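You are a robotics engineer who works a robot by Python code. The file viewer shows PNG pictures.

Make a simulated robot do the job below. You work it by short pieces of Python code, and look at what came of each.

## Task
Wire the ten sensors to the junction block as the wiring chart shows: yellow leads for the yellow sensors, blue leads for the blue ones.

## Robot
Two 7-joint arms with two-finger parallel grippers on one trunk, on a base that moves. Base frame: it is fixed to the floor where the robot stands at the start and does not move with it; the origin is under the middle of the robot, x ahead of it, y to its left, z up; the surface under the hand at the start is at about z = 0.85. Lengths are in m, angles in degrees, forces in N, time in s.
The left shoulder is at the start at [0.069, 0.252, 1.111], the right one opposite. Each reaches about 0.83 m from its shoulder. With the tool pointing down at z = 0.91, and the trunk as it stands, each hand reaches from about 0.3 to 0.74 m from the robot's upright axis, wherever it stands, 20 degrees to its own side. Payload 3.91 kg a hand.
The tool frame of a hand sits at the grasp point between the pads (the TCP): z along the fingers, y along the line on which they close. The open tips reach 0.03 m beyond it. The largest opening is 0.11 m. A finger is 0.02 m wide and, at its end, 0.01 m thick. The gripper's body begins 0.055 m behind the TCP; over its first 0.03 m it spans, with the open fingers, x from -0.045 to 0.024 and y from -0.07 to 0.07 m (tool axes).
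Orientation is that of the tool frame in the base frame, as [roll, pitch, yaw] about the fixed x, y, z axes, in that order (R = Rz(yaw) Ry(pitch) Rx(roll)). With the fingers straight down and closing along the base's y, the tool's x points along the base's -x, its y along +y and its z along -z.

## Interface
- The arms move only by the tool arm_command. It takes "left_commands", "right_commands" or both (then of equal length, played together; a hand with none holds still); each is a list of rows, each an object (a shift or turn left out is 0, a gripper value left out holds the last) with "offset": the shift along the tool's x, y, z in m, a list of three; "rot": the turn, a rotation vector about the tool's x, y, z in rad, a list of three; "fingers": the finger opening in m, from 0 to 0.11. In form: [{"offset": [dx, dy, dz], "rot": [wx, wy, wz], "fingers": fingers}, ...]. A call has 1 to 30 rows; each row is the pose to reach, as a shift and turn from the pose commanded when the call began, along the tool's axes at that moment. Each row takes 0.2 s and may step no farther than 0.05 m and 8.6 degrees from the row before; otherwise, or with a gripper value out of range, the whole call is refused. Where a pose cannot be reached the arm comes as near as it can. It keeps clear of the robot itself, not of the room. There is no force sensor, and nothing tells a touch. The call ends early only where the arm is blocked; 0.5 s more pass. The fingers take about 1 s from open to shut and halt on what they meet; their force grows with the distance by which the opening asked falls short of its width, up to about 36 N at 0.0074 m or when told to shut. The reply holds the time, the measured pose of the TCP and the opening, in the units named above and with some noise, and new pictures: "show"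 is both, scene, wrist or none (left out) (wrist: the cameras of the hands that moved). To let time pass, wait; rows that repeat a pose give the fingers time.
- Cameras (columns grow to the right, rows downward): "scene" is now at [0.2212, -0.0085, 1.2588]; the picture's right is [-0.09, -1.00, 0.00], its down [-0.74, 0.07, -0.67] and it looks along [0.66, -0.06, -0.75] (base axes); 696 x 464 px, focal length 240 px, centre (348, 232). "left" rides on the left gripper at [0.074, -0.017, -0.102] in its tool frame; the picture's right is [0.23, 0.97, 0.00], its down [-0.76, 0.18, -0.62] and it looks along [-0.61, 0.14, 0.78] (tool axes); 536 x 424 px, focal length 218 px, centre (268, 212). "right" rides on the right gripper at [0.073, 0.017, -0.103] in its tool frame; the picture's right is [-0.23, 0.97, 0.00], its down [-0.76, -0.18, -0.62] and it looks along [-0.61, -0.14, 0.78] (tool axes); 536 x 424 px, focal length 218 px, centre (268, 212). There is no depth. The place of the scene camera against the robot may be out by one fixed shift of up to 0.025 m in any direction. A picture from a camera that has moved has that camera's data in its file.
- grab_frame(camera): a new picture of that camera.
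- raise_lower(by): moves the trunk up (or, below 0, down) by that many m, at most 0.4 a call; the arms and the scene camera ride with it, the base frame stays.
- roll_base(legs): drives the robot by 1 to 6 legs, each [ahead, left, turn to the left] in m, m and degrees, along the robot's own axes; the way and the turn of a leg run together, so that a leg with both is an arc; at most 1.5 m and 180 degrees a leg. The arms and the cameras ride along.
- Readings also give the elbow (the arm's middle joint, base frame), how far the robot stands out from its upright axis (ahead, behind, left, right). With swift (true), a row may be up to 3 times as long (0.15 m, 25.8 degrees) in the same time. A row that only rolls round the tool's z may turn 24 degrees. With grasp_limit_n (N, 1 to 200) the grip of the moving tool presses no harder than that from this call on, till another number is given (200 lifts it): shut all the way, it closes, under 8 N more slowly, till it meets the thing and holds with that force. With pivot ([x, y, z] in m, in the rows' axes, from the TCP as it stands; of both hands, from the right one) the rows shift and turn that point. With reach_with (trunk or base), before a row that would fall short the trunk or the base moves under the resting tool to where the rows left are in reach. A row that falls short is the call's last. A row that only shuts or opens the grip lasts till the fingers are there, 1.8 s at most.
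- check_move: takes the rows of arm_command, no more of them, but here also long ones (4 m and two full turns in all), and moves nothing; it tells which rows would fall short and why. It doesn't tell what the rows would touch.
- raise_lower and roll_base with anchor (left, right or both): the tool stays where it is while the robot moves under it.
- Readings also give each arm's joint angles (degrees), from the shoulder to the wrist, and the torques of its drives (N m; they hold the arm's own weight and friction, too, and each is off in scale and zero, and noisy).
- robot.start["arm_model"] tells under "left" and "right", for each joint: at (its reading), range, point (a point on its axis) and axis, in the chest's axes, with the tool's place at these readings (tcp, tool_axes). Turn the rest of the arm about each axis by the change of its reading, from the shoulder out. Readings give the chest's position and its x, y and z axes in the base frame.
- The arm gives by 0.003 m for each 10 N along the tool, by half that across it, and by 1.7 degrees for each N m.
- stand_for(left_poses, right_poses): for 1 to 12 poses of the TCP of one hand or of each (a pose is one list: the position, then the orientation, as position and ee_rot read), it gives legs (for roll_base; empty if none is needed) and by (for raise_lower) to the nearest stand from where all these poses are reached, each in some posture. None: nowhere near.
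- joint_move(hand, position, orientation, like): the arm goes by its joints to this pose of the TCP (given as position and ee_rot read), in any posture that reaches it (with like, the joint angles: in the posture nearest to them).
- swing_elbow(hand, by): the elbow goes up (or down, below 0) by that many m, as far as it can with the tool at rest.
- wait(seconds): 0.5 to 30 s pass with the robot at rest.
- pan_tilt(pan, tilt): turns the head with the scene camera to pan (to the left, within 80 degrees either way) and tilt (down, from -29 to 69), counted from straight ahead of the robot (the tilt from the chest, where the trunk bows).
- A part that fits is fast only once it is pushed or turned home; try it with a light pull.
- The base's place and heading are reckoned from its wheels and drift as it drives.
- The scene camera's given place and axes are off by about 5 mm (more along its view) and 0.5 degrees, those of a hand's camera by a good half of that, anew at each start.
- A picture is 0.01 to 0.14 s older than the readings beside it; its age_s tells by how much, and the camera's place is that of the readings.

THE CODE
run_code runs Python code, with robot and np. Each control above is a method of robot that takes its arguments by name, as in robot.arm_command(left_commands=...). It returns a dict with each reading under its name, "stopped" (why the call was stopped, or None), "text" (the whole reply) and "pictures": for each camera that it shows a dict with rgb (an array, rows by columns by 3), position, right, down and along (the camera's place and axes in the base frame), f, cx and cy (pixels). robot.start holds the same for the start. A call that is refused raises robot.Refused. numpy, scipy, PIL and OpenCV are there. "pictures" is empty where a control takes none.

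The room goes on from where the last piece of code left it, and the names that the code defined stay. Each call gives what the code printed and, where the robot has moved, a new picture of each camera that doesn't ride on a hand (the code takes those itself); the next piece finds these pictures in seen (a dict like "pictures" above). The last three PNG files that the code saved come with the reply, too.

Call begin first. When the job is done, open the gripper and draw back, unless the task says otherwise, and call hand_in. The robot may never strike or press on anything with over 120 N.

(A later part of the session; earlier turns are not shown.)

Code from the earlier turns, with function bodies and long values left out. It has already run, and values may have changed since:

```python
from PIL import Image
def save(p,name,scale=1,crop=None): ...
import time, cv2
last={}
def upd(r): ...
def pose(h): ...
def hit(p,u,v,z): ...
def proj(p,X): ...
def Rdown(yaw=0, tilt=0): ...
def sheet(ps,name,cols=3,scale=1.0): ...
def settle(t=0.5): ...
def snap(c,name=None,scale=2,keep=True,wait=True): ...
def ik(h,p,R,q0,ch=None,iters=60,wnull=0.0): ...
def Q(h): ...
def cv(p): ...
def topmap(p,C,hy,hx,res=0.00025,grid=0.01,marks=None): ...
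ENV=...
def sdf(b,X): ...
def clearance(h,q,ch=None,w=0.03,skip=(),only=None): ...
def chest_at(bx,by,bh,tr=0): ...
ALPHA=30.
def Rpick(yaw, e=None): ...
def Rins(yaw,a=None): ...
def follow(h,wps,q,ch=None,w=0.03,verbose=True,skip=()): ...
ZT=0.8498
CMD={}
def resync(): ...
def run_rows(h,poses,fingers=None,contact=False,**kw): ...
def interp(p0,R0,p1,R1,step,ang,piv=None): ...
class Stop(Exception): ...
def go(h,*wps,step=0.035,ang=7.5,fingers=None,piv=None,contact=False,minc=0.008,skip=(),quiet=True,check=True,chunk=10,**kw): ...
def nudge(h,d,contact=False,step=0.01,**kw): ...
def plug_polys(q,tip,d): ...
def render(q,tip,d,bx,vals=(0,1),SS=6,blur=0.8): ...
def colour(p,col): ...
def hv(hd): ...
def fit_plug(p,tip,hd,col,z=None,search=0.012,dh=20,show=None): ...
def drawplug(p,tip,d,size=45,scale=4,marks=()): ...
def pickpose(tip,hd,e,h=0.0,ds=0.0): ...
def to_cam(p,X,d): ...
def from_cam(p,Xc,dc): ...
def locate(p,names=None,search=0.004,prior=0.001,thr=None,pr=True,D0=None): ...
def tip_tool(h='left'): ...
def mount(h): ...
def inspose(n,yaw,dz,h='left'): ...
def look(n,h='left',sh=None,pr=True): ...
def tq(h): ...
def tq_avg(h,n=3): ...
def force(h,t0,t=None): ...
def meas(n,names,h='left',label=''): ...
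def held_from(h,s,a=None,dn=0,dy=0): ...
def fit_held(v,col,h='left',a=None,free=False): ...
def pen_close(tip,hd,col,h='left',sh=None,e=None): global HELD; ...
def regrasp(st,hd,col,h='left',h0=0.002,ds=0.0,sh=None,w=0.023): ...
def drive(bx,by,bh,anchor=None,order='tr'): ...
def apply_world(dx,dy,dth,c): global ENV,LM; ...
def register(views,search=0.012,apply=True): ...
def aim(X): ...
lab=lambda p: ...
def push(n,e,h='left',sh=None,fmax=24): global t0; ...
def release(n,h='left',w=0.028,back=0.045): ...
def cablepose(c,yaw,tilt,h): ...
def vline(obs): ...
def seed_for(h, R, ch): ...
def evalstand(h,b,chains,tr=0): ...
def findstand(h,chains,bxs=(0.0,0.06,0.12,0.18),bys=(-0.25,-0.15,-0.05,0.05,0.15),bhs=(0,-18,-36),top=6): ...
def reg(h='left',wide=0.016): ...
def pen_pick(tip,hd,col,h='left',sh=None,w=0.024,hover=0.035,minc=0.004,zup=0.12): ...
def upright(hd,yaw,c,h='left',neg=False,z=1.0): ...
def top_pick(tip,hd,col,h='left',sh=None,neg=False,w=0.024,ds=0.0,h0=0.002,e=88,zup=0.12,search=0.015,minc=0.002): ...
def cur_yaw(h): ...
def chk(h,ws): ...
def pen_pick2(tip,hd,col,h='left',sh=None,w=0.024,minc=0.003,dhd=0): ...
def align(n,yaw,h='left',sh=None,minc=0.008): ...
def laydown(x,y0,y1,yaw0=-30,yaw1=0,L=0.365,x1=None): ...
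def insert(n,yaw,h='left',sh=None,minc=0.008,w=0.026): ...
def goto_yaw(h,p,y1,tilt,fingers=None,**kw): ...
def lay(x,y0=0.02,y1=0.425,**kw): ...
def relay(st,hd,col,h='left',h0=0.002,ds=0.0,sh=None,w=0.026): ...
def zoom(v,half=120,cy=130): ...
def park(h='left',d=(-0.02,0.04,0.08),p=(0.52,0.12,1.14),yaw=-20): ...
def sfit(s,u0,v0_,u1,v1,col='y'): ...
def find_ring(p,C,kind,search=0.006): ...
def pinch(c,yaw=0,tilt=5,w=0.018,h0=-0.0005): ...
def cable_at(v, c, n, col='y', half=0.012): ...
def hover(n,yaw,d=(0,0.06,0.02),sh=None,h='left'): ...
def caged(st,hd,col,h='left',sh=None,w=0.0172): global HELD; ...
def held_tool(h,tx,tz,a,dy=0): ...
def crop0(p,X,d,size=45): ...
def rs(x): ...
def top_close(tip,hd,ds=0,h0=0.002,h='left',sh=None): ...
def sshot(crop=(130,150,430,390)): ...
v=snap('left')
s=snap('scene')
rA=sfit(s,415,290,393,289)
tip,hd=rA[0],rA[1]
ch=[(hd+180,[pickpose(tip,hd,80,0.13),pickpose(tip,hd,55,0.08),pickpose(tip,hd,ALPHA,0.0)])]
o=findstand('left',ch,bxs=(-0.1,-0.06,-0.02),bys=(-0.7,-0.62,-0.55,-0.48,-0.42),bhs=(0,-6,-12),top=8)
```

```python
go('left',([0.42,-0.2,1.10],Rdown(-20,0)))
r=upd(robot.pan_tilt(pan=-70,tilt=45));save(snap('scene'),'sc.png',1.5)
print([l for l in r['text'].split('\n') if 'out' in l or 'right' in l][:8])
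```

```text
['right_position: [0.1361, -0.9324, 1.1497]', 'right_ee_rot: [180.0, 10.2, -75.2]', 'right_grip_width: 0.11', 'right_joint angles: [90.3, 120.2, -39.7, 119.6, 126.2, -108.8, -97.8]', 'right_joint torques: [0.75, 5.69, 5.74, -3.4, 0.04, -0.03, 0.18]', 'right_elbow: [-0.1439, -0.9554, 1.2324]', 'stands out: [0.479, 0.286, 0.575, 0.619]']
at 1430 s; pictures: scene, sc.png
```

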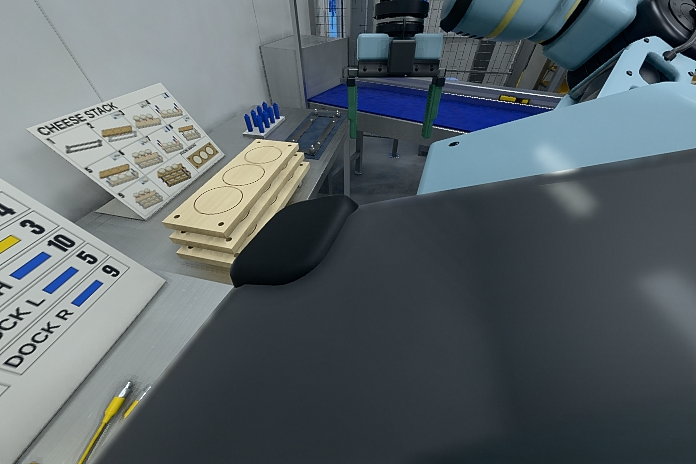

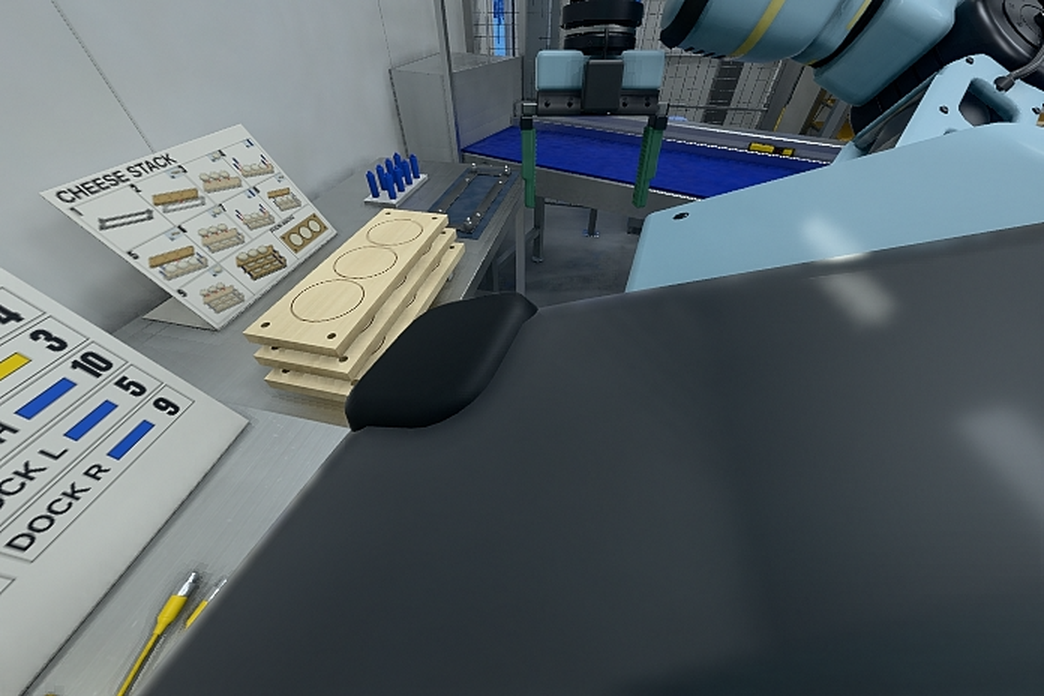

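```python
upd(robot.pan_tilt(pan=15,tilt=42))
drive(-0.10,-0.72,0); upd(robot.pan_tilt(pan=25,tilt=40)); 
s=snap('scene');save(s,'sc.png',2,(150,130,560,380))
print(pose('left')[0])
goto_yaw('left',pickpose(tip,hd,80,0.13)[0]+[-0.02,0,0],hd+180,-10,fingers=0.022,quiet=False)
v=snap('left');save(v,'l.png',2);sh=[]
r=fit_plug(v,tip,hd,'y',show=sh,search=0.02);print(r);sheet(sh,'d.png',1)
```

```text
base [-0.0963, -0.7199, 0.3] stopped: None []
[ 0.3294 -0.464   1.1007]
left [ 0.434  -0.5     1.0131] q [114.  46. -79.  97.  95. -91. 152.] clear (0.1357, 'chart', 'hand')
(array([ 0.4592, -0.5338,  0.857 ]), np.float64(-81.2207510195892), 0.53, 0.259)
at 1442 s; pictures: scene, sc.png, l.png, d.png
```

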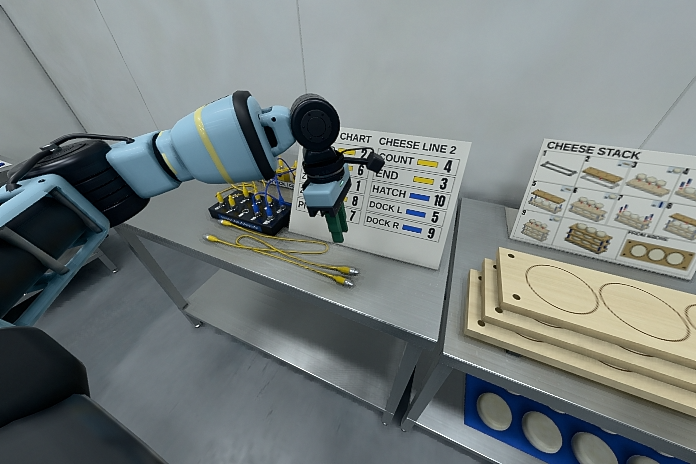

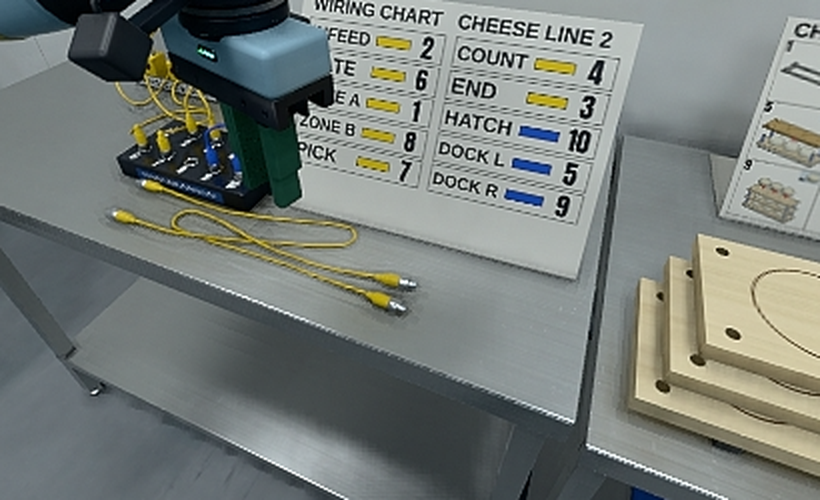

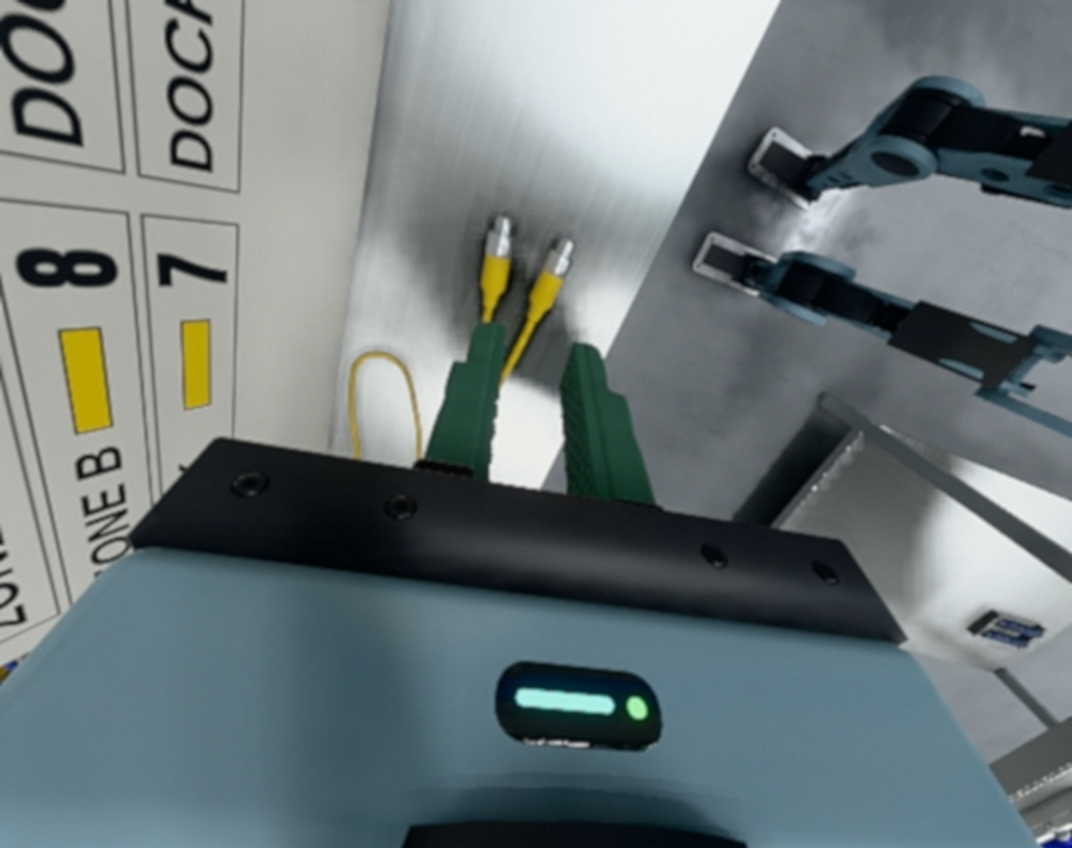

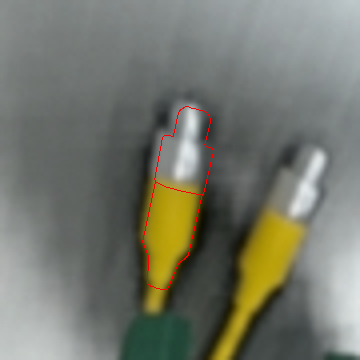

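```python
print([hit(cv(v),u/2,w/2,ZT).round(3) for u,w in((345,330),(385,60),(332,440))])
print({k:ENV[k] for k in ENV if 'chart' in k} if isinstance(ENV,dict) else [e for e in ENV if 'chart' in str(e)])
tip,hd=r[0],-78.0
go('left',pickpose(tip,hd,55,0.08),quiet=False);sh=[]
try: pen_pick2(tip,hd,'y',sh=sh,w=0.021)
finally:
    if sh: sheet(sh,'pk.png',3)
```

```text
[array([ 0.531, -0.433,  0.85 ]), array([ 0.542, -0.576,  0.85 ]), array([ 0.522, -0.347,  0.85 ])]
{'chart': (array([ 0.6116, -0.4938,  0.983 ]), array([0.216 , 0.1533, 0.005 ]), array([[ 0.0845,  0.4952, -0.8647],
       [-0.9964,  0.042 , -0.0734],
       [ 0.    ,  0.8678,  0.4969]]))}
left [ 0.4515 -0.4935  0.9597] q [ 98.  54. -71.  96. 103. -68. 138.] clear (0.095, 'chart', 'hand')
left [ 0.4487 -0.486   0.9053] q [ 78.  56. -62.  89. 126. -54. 108.] clear (0.0434, 'table', 'hand')
(array([ 0.4618, -0.5342,  0.857 ]), np.float64(-79.06715140984002), 0.71, 0.18)
(array([ 0.4627, -0.5338,  0.857 ]), np.float64(-76.41039698696302), 0.7, 0.102)
left width 0.0133
held s 27.0 0.177 z 0.8733
at 1449 s; pictures: scene, pk.png
```

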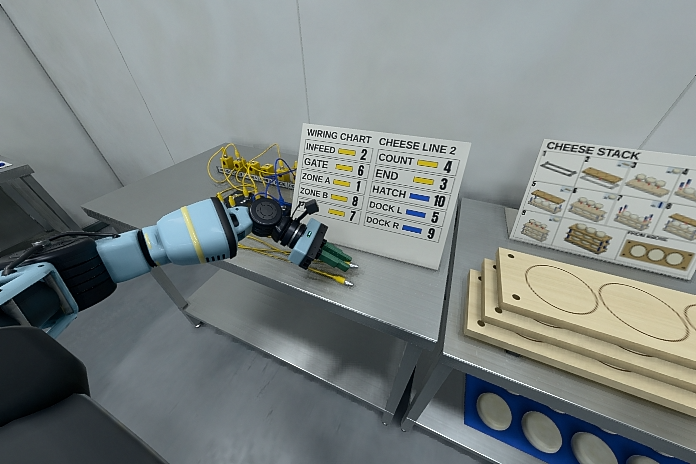

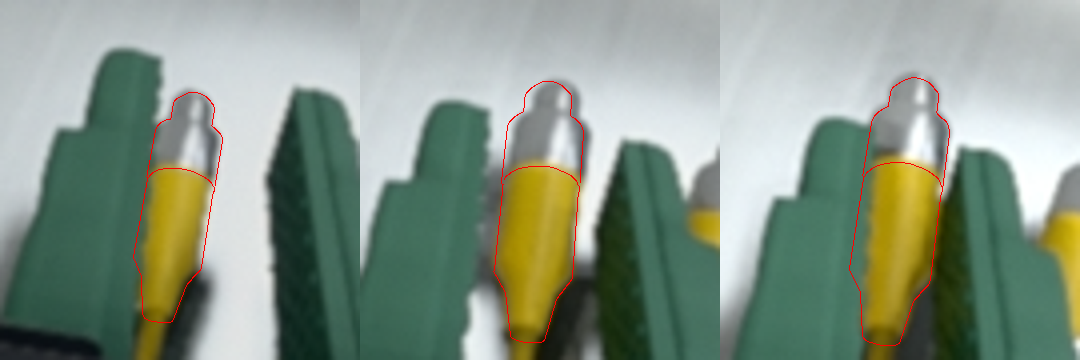

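```python
sh=[]
go('left',([0.445,-0.485,0.94],Rdown(98,-60)),([0.44,-0.47,0.985],Rdown(92,-58)),step=0.012,skip=['table'],quiet=False)
def sview():
    s=snap('scene');p=pose('left')[0]
    im=topmap(s,np.array([0.45,-0.25,0.853]),0.36,0.12,0.0007,0.05);sh.append(im);return s
upd(robot.pan_tilt(pan=35,tilt=45));sview()
drive(last['robot x, y, heading'][0],-0.60,0.3);sview()
Image.fromarray(np.vstack(sh)).save('d.png')
```

```text
left [ 0.4388 -0.4695  0.9831] q [ 87.  57. -60.  88. 128. -69. 110.] clear (0.098, 'chart', 'hand')
base [-0.1001, -0.5997, 0.2] stopped: None []
at 1456 s; pictures: scene, d.png
```

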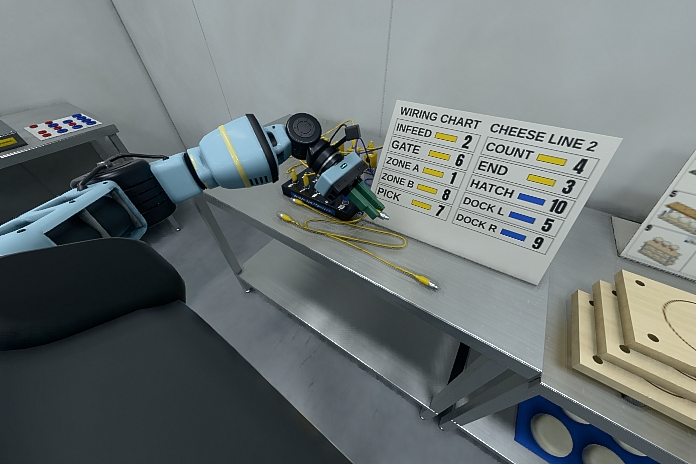

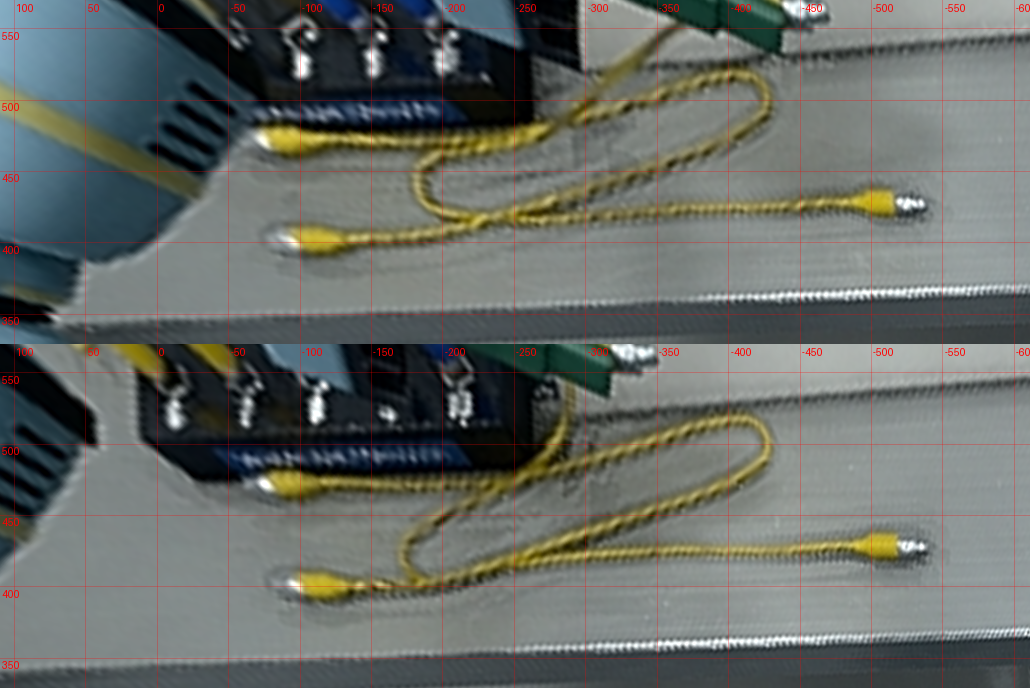

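```python
sh=[]
p=CMD['left'][0];go('left',([0.44,p[1],1.10],Rdown(92,-50)),step=0.015,quiet=False)
upd(robot.pan_tilt(pan=30,tilt=42))
drive(-0.10,-0.45,0.3);sview()
drive(-0.10,-0.32,0.3);sview()
Image.fromarray(np.vstack(sh)).save('d.png');print(pose('left')[0])
```

```text
left [ 0.4388 -0.3494  1.0996] q [102.  56. -58.  89. 123. -81. 127.] clear (0.1371, 'strut', 'hand')
base [-0.0953, -0.4551, 0.3] stopped: None []
base [-0.1035, -0.316, 0.3] stopped: None []
[ 0.4341 -0.0679  1.1006]
at 1464 s; pictures: scene, d.png
```

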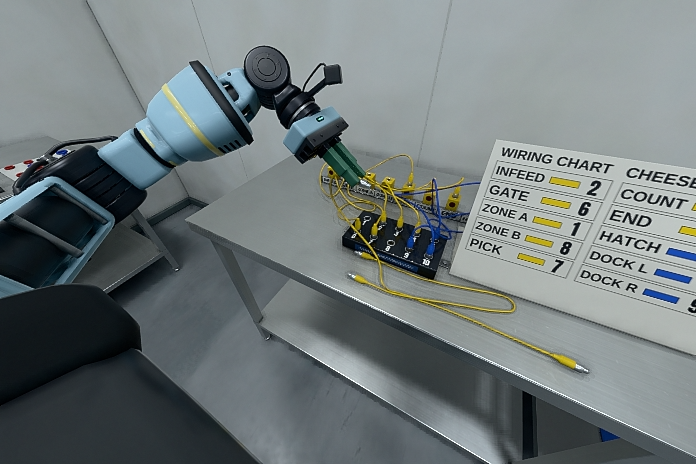

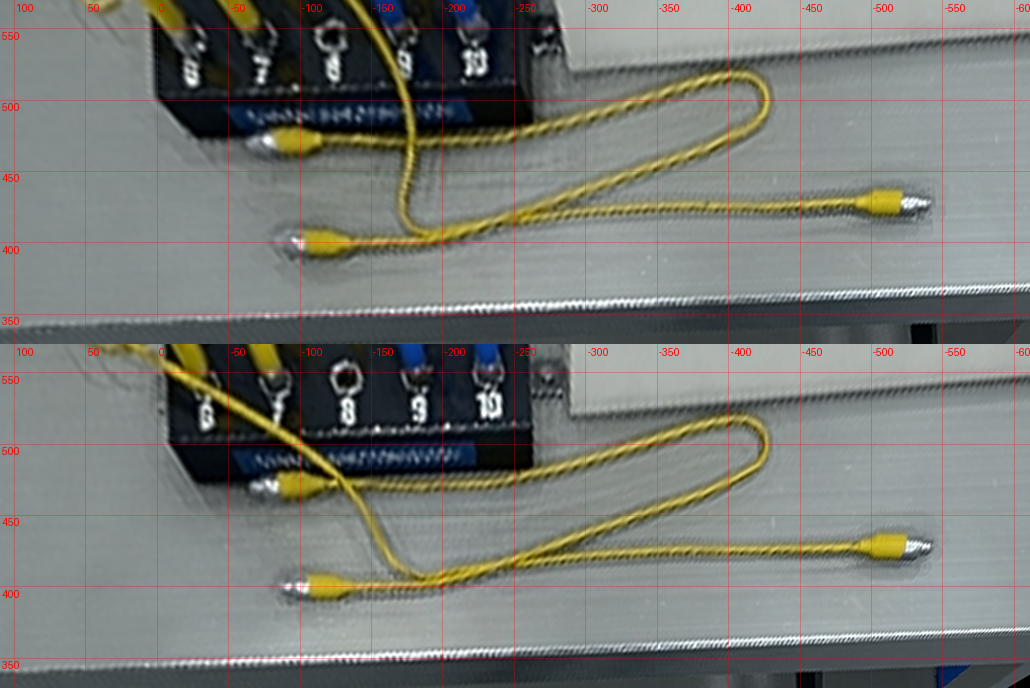

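```python
sh=[]
upd(robot.pan_tilt(pan=12,tilt=42))
p=CMD['left'][0];go('left',([0.44,p[1]+0.06,1.05],Rdown(92,-50)),step=0.012,quiet=False)
drive(-0.10,-0.20,0.3);sview()
p=CMD['left'][0];go('left',([0.45,p[1]+0.06,1.0],Rdown(92,-50)),step=0.012,quiet=False);sview()
Image.fromarray(np.vstack(sh)).save('d.png');print(pose('left')[0])
```

```text
left [ 0.4378 -0.0078  1.0496] q [ 96.  59. -57.  83. 124. -84. 114.] clear (0.1511, 'block', 'hand')
base [-0.1019, -0.2049, 0.1] stopped: None []
left [0.4507 0.1681 0.9992] q [ 91.  60. -56.  72. 124. -88. 102.] clear (0.1373, 'table', 'hand')
[0.4508 0.1678 0.9995]
at 1472 s; pictures: scene, d.png
```

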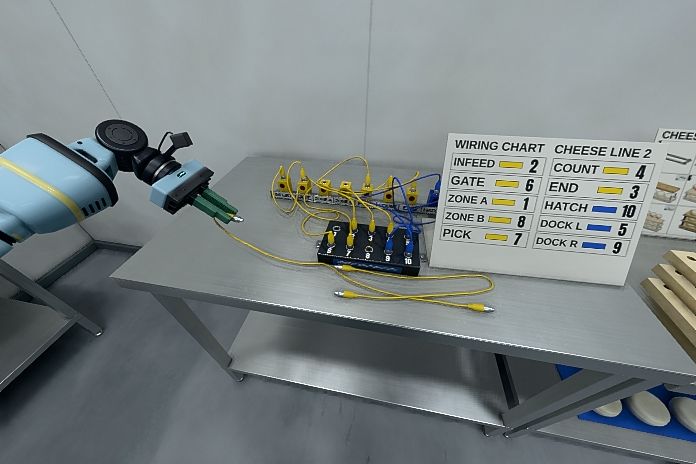

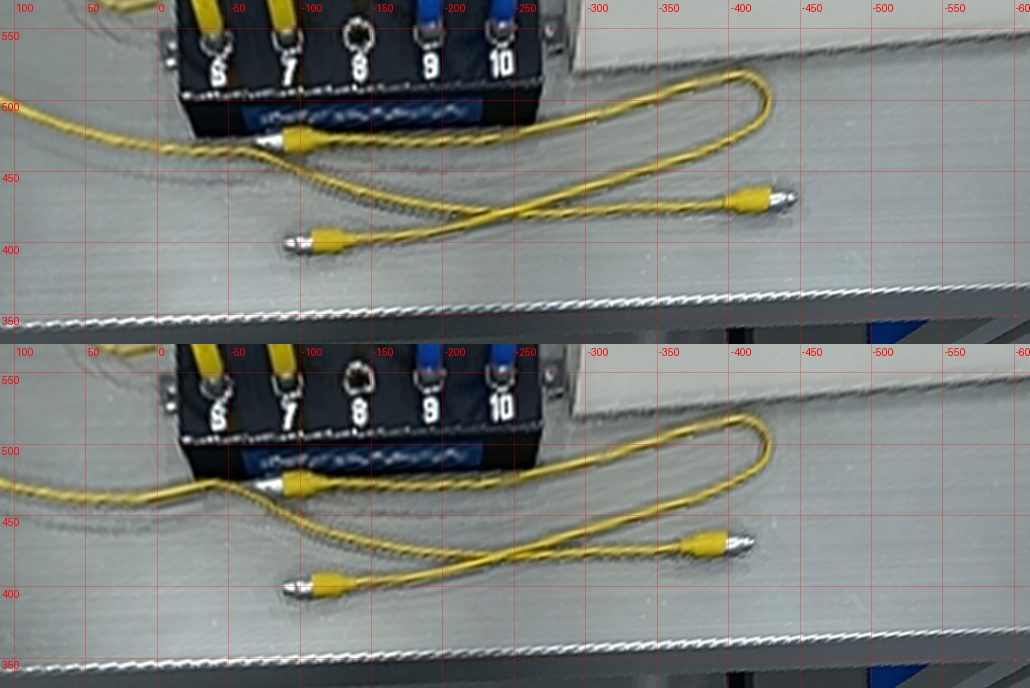

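```python
sh=[]
drive(-0.10,-0.09,0.3);sview()
p=CMD['left'][0];go('left',([0.455,p[1]+0.06,0.99],Rdown(92,-50)),step=0.008,quiet=False);sview()
Image.fromarray(np.vstack(sh)).save('d.png');print(pose('left')[0])
```

```text
base [-0.0946, -0.0897, 0.6] stopped: None []
left [0.4533 0.3428 0.9886] q [ 92.  59. -56.  59. 123. -96.  93.] clear (0.1262, 'table', 'hand')
[0.4531 0.3427 0.9885]
at 1477 s; pictures: scene, d.png
```

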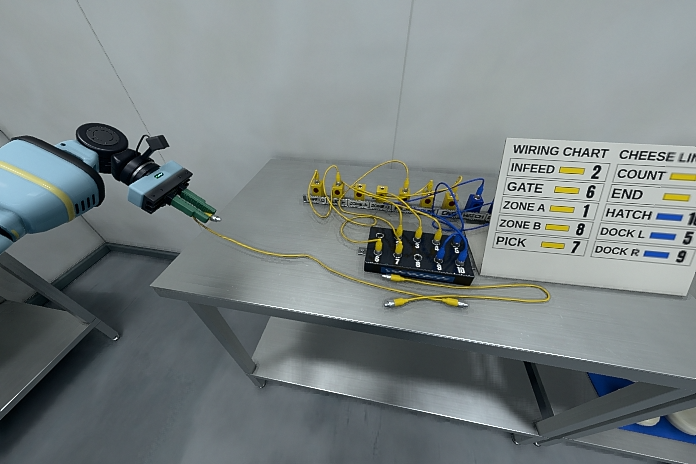

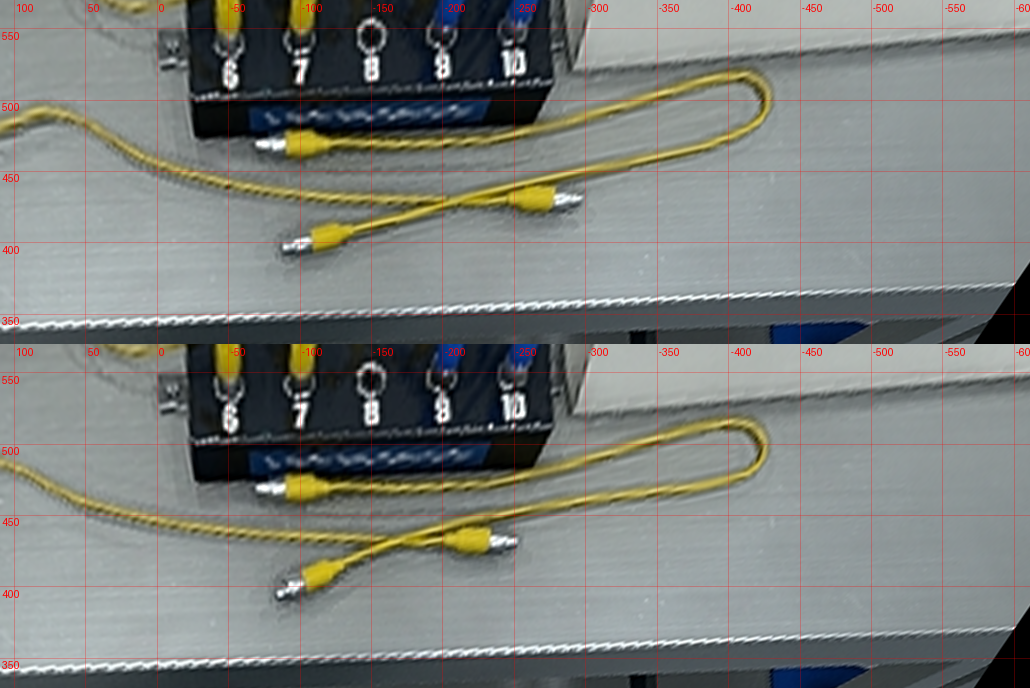

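```python
sh=[]
go('left',([0.46,0.36,1.12],Rdown(92,-45)),step=0.012,quiet=False);sview()
go('left',([0.47,0.37,1.22],Rdown(92,-45)),step=0.01,quiet=False);sview()
Image.fromarray(np.vstack(sh)).save('d.png');print(pose('left')[0])
```

```text
left [0.4596 0.3597 1.1202] q [ 111.   55.  -56.   51.  116. -110.  101.] clear (0.2586, 'table', 'hand')
left [0.4679 0.3686 1.2196] q [ 145.   40. -131.   21.  164. -115.   84.] clear (0.3585, 'table', 'hand')
[0.4689 0.3695 1.2191]
at 1486 s; pictures: scene, d.png
```

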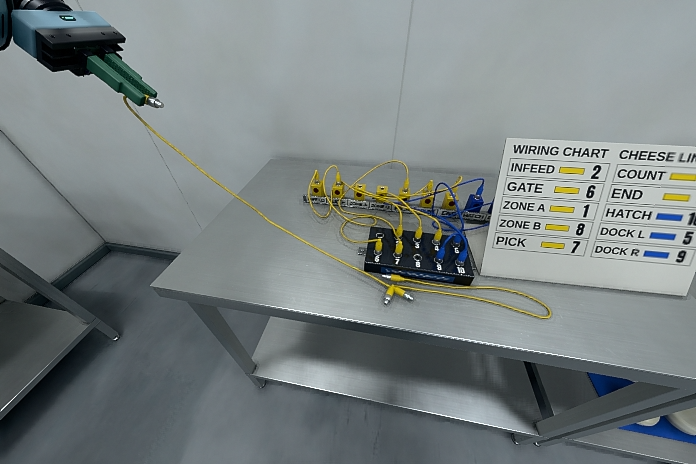

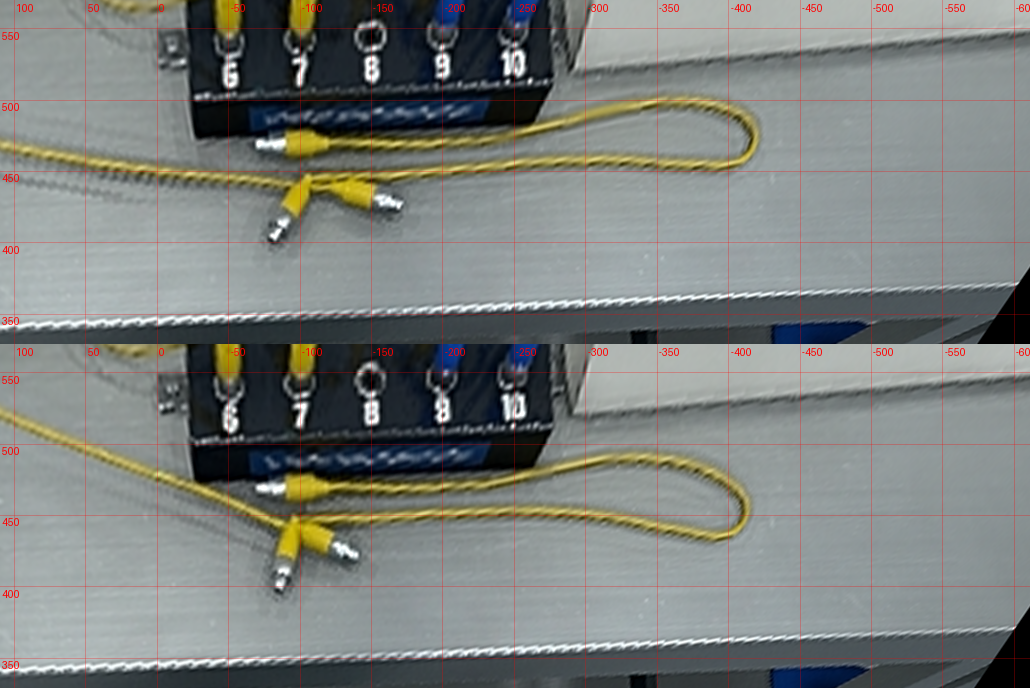

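```python
sh=[]
def zview(C=(0.44,-0.1)):
    s=snap('scene');u,w=proj(cv(s),np.array([[C[0],C[1],0.86]]))[0];u,w=int(u),int(w)
    sh.append(cv2.resize(s['rgb'][max(0,w-55):w+35,u-60:u+60],(480,360),interpolation=cv2.INTER_CUBIC));return s
zview()
go('left',([0.46,0.27,1.26],Rdown(88,-35)),([0.45,0.12,1.34],Rdown(80,-25)),step=0.012,quiet=False);settle(0.5);zview()
sheet(sh,'d.png',2)
```

```text
Traceback (most recent call last):
  File "code167", line 5, in <module>
    zview()
    ~~~~~^^
  File "code167", line 3, in zview
    s=snap('scene');u,w=proj(cv(s),np.array([[C[0],C[1],0.86]]))[0];u,w=int(u),int(w)
                    ^^^
TypeError: cannot unpack non-iterable numpy.float64 object
at 1486 s; pictures: scene
```

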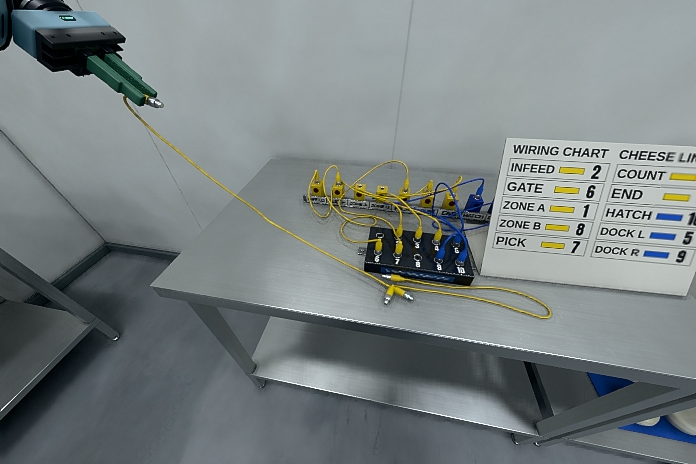

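```python
sh=[]
def zview(C=(0.44,-0.1)):
    s=snap('scene');u,w=np.ravel(proj(cv(s),np.array([C[0],C[1],0.86])))[:2];u,w=int(u),int(w)
    sh.append(cv2.resize(s['rgb'][max(0,w-55):w+35,u-60:u+60],(480,360),interpolation=cv2.INTER_CUBIC));return s
zview()
go('left',([0.45,0.27,1.26],Rdown(88,-40)),([0.44,0.14,1.32],Rdown(80,-40)),step=0.012,quiet=False);settle(0.5);zview()
sheet(sh,'d.png',2)
```

```text
left [0.4407 0.1381 1.3187] q [ 149.   34.  -94.   53.  145. -105.  117.] clear (0.3836, 'table', 'upper')
at 1493 s; pictures: scene, d.png
```

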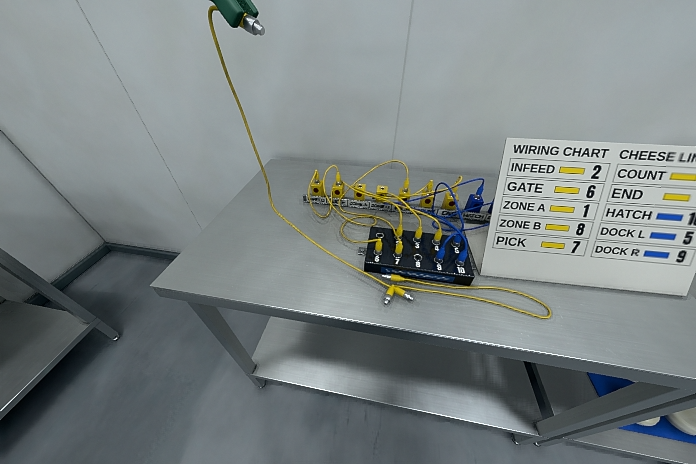

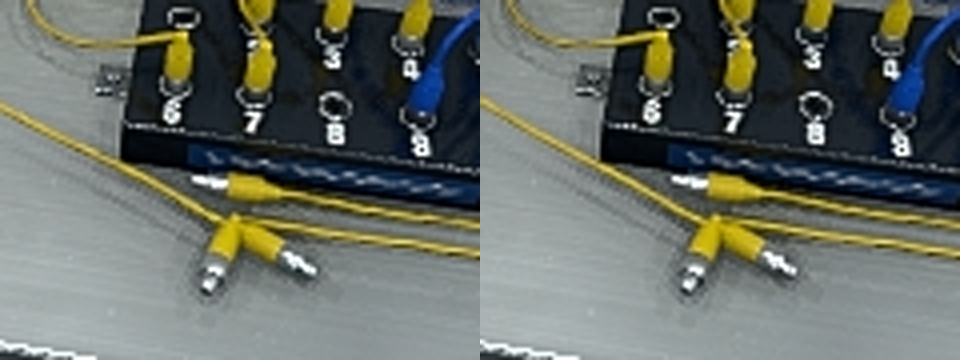

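```python
sh=[]
go('left',([0.43,0.0,1.33],Rdown(70,-40)),([0.425,-0.12,1.33],Rdown(60,-40)),step=0.015,quiet=False);zview()
r=upd(robot.raise_lower(by=0.10));resync();print(r['stopped'],pose('left')[0]);zview()
sheet(sh,'d.png',2)
```

```text
left [ 0.4239 -0.1213  1.33  ] q [ 146.   -8.  -84.   17.  143. -113.  109.] clear (0.3307, 'chart', 'hand')
None [ 0.4249 -0.1204  1.334 ]
at 1500 s; pictures: scene, d.png
```

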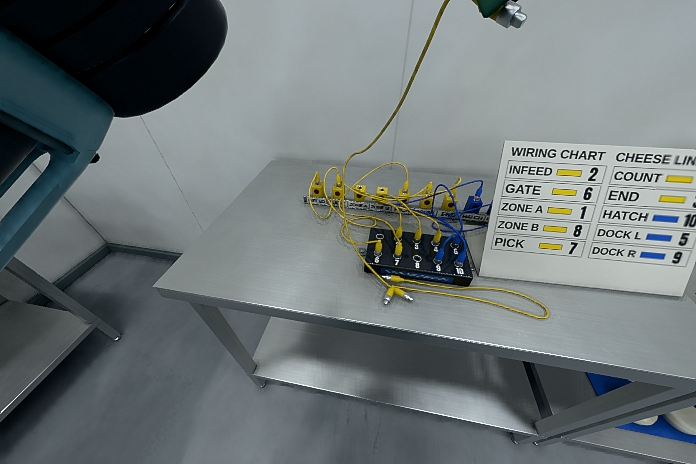

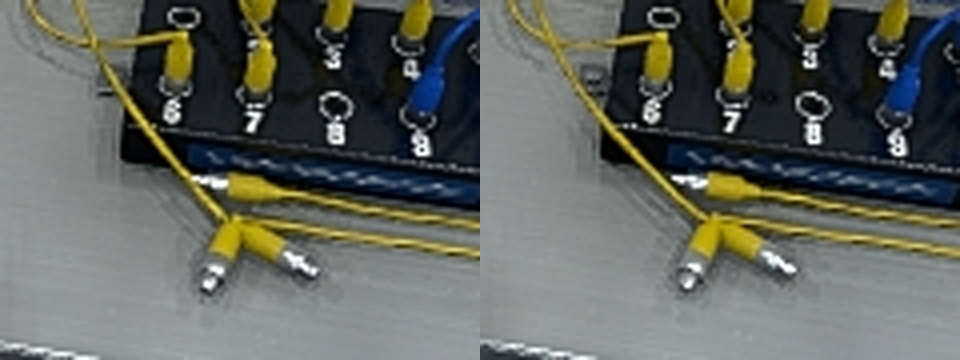

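```python
drive(-0.02,-0.28,0.5,anchor='left');print(Q('left').round(),pose('left')[0])
upd(robot.pan_tilt(pan=20,tilt=42))
for yw,tl in ((60,-40),(70,-70),(80,-85),(30,0),(0,60)):
    print(yw,tl);ws=[([0.425,-0.12,1.40],Rdown((60+yw)/2,(tl-40)/2)),([0.425,-0.12,1.47],Rdown(yw,tl)),([0.425,-0.12,1.56],Rdown(yw,tl))]
    q=Q('left')
    for p,R in ws:
        q,ok=ik('left',np.array(p),R,q,None,40);print(ok,q.round())
```

```text
base [-0.0224, -0.2839, 0.7] stopped: None []
[ 145.   35.  -80.   71.  148. -107.  121.] [ 0.4236 -0.1181  1.3363]
60 -40
True [ 156.   27.  -91.   54.  157. -114.  116.]
False [ 163.   23.  -97.   46.  163. -114.  116.]
False [ 167.   20.  -93.   37.  163. -114.  121.]
70 -70
True [ 146.   34.  -77.   62.  158. -104.  127.]
True [146.  32. -70.  55. 163. -98. 135.]
False [ 158.   15.  -71.   18.  163. -114.  136.]
80 -85
True [143.  39. -75.  69. 160. -95. 130.]
True [137.  42. -62.  74. 163. -74. 140.]
True [149.  31. -63.  50. 162. -85. 144.]
30 0
False [ 169.   21. -112.   57.  155. -114.   91.]
False [ 169.   20.  -97.   57.  130. -114.   77.]
False [ 169.   17.  -87.   48.  123. -114.   75.]
0 60
False [ 169.   21.  -98.   68.  124. -114.   79.]
True [168.  33. -79.  95.  85. -97.  61.]
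True [ 169.   22.  -69.   71.   79. -105.   46.]
at 1506 s; pictures: scene
```

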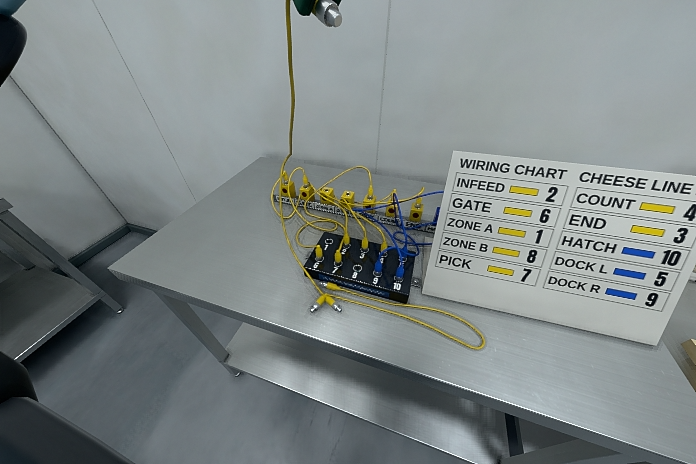

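```python
sh=[]
go('left',([0.425,-0.13,1.36],Rdown(80,-62)),([0.425,-0.14,1.42],Rdown(95,-85)),step=0.015,ang=5,quiet=False);settle(0.5);zview()
go('left',([0.425,-0.15,1.47],Rdown(97,-88)),step=0.008,quiet=False);settle(0.5);zview()
go('left',([0.425,-0.15,1.51],Rdown(97,-90)),step=0.006,quiet=False);settle(0.5);zview()
sheet(sh,'d.png',3)
```

```text
left [ 0.4243 -0.1389  1.4191] q [132.  52. -63.  96. 150. -52. 148.] clear (0.3241, 'table', 'upper')
left [ 0.4249 -0.1503  1.4699] q [139.  48. -65.  91. 151. -50. 152.] clear (0.3399, 'table', 'upper')
left [ 0.4264 -0.1502  1.5089] q [142.  45. -64.  84. 150. -52. 153.] clear (0.3453, 'table', 'upper')
at 1517 s; pictures: scene, d.png
```

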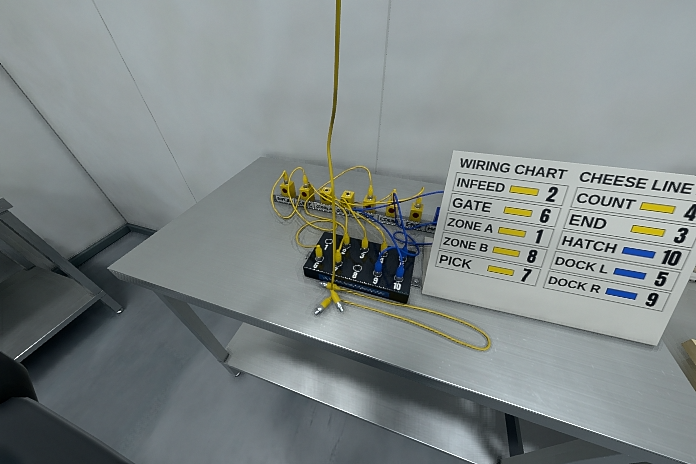

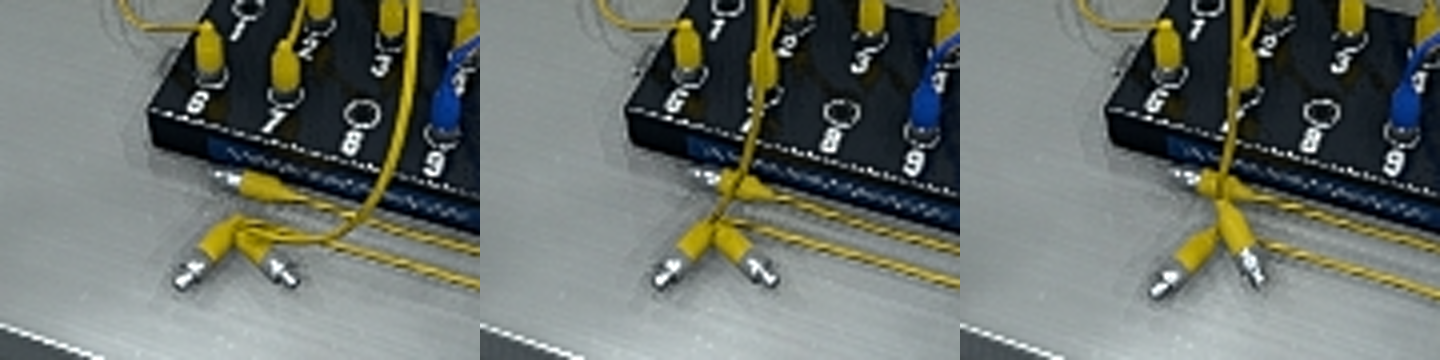

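```python
sh=[]
go('left',([0.425,-0.15,1.545],Rdown(97,-92)),step=0.006,quiet=False);settle(0.5);zview()
go('left',([0.425,-0.15,1.585],Rdown(97,-94)),step=0.006,quiet=False);settle(1.0);zview()
sheet(sh,'d.png',3)
```

```text
left [ 0.4243 -0.1501  1.5451] q [145.  41. -62.  78. 150. -54. 154.] clear (0.3508, 'table', 'upper')
left [ 0.4259 -0.1492  1.584 ] q [147.  36. -60.  70. 148. -57. 157.] clear (0.3547, 'table', 'upper')
at 1524 s; pictures: scene, d.png
```

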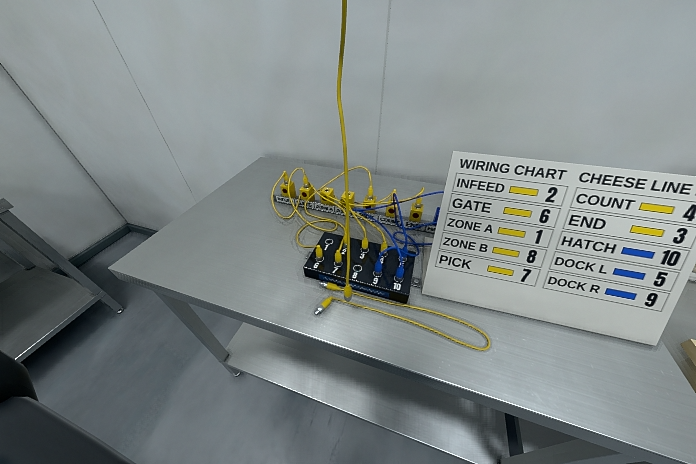

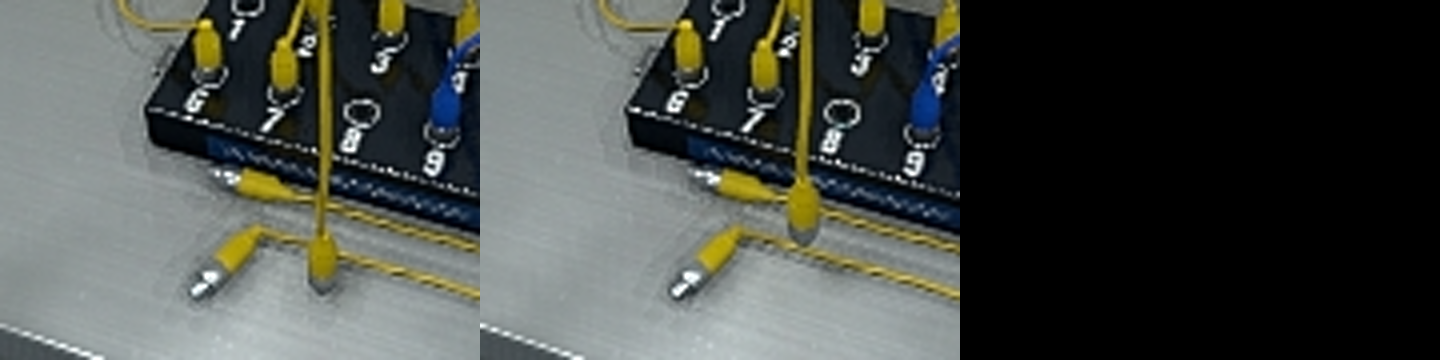

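```python
sh=[]
drive(-0.02,-0.08,0.7);settle(2.0);upd(robot.pan_tilt(pan=10,tilt=42))
p=pose('left')[0];print(p)
go('left',([0.48,p[1],1.585],Rdown(97,-94)),step=0.008);settle(2.0);sshot((130,150,430,390))
go('left',([0.48,p[1],1.545],Rdown(97,-92)),([0.485,p[1]+0.05,1.50],Rdown(95,-88)),([0.49,p[1]+0.12,1.44],Rdown(92,-80)),([0.50,p[1]+0.19,1.36],Rdown(88,-68)),([0.52,p[1]+0.22,1.29],Rdown(80,-55)),step=0.012,ang=5,quiet=False);settle(0.5);sshot((130,150,430,390))
sheet(sh,'d.png',2)
```

```text
base [-0.0208, -0.0735, 0.2] stopped: None []
[0.4315 0.0526 1.5845]
left [0.5199 0.2714 1.2901] q [ 134.   45.  -74.   44.  141. -115.  110.] clear (0.3201, 'table', 'upper')
at 1545 s; pictures: scene, d.png
```

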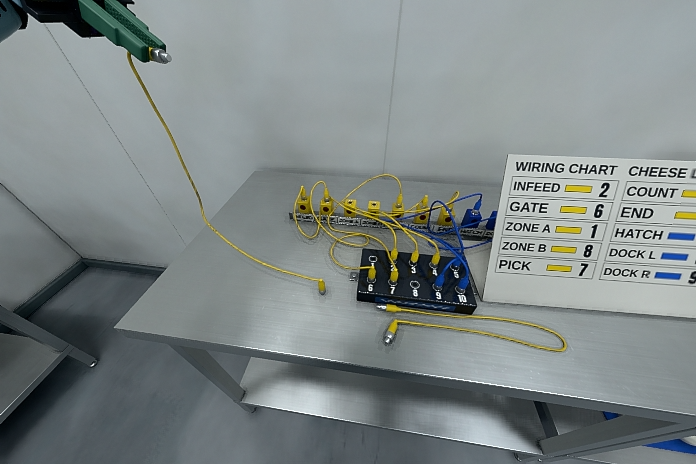

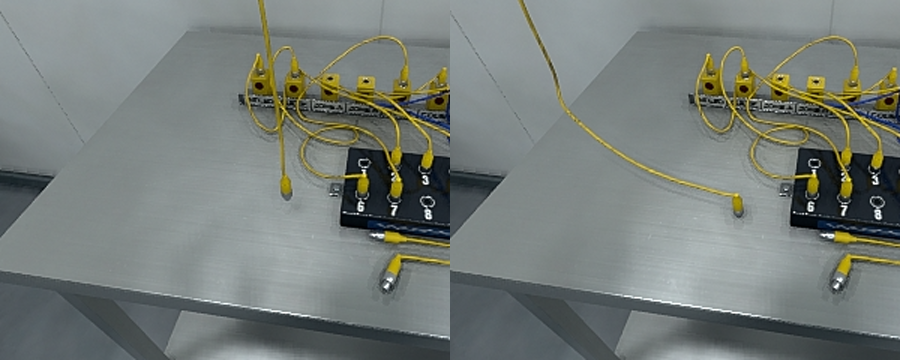

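```python
sh=[]
go('left',([0.52,0.32,1.26],Rdown(70,-45)),([0.52,0.37,1.24],Rdown(60,-35)),step=0.012,ang=5,quiet=False);settle(0.5);sshot((130,150,430,390))
sheet(sh,'d.png',2)
```

```text
Traceback (most recent call last):
  File "code174", line 2, in <module>
    go('left',([0.52,0.32,1.26],Rdown(70,-45)),([0.52,0.37,1.24],Rdown(60,-35)),step=0.012,ang=5,quiet=False);settle(0.5);sshot((130,150,430,390))
    ~~^^^^^^^^^^^^^^^^^^^^^^^^^^^^^^^^^^^^^^^^^^^^^^^^^^^^^^^^^^^^^^^^^^^^^^^^^^^^^^^^^^^^^^^^^^^^^^^^^^^^^^^
  File "code31", line 45, in go
    if 'every row' not in t: raise Stop(t)
                             ^^^^^^^^^^^^^
Stop: left hand would fall short: row 3, 4, 5, 6, 7, 8, 9, 10 (row 3: joint 5, 6 at its end (1 is at the shoulder); short by 0.012 m and 3.0 degrees; no clear posture reaches the last pose from here; it does with the base 0.1 m ahead and 0.0 to the left; it does with the tool turned by [-12.0, -21.0, 17.0] degrees about the base axes; with reach_with the robot looks for a place from which the rows are in reach)
at 1545 s; pictures: scene
```

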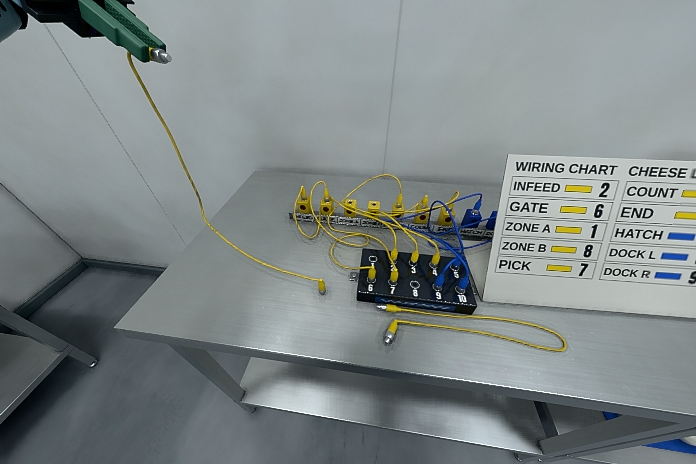

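```python
sh=[]
drive(-0.02,0.0,0.2);settle(0.5);sshot((130,150,430,390))
drive(0.08,0.0,0.2,anchor='left');print(Q('left').round(),pose('left')[0]);sshot((130,200,430,440))
sheet(sh,'d.png',2)
```

```text
base [-0.0227, -0.0044, 0.4] stopped: None []
base [0.0816, 0.0009, 0.2] stopped: None []
[ 131.   64.  -69.   79.  149. -105.  124.] [0.5177 0.3446 1.2894]
at 1552 s; pictures: scene, d.png
```

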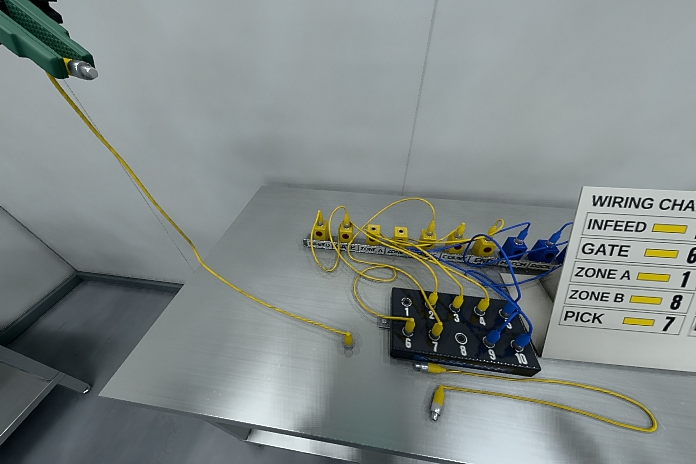

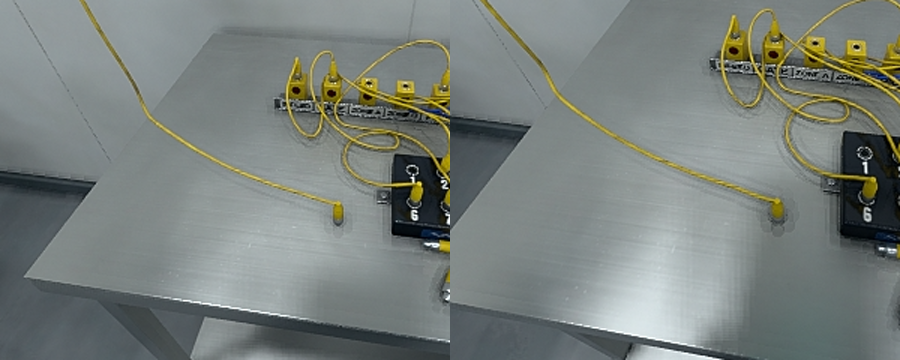

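```python
sh=[]
go('left',([0.54,0.33,1.20],Rdown(65,-35)),([0.57,0.30,1.14],Rdown(35,-5)),step=0.015,ang=5,quiet=False);settle(0.5);sshot((100,160,450,440))
go('left',([0.61,0.25,1.12],Rdown(5,18)),([0.65,0.17,1.10],Rdown(-15,30)),step=0.015,ang=5,quiet=False);settle(0.5);sshot((100,160,450,440))
sheet(sh,'d.png',2)
v=snap('left');save(v,'l.png',1.5)
```

```text
left [0.5705 0.2995 1.1396] q [ 133.   52.  -88.   95.  109. -107.   81.] clear (0.2719, 'sensors', 'hand')
left [0.6486 0.1701 1.0994] q [126.  42. -87. 106.  79. -78.  50.] clear (0.1853, 'sensors', 'hand')
at 1563 s; pictures: scene, d.png, l.png
```

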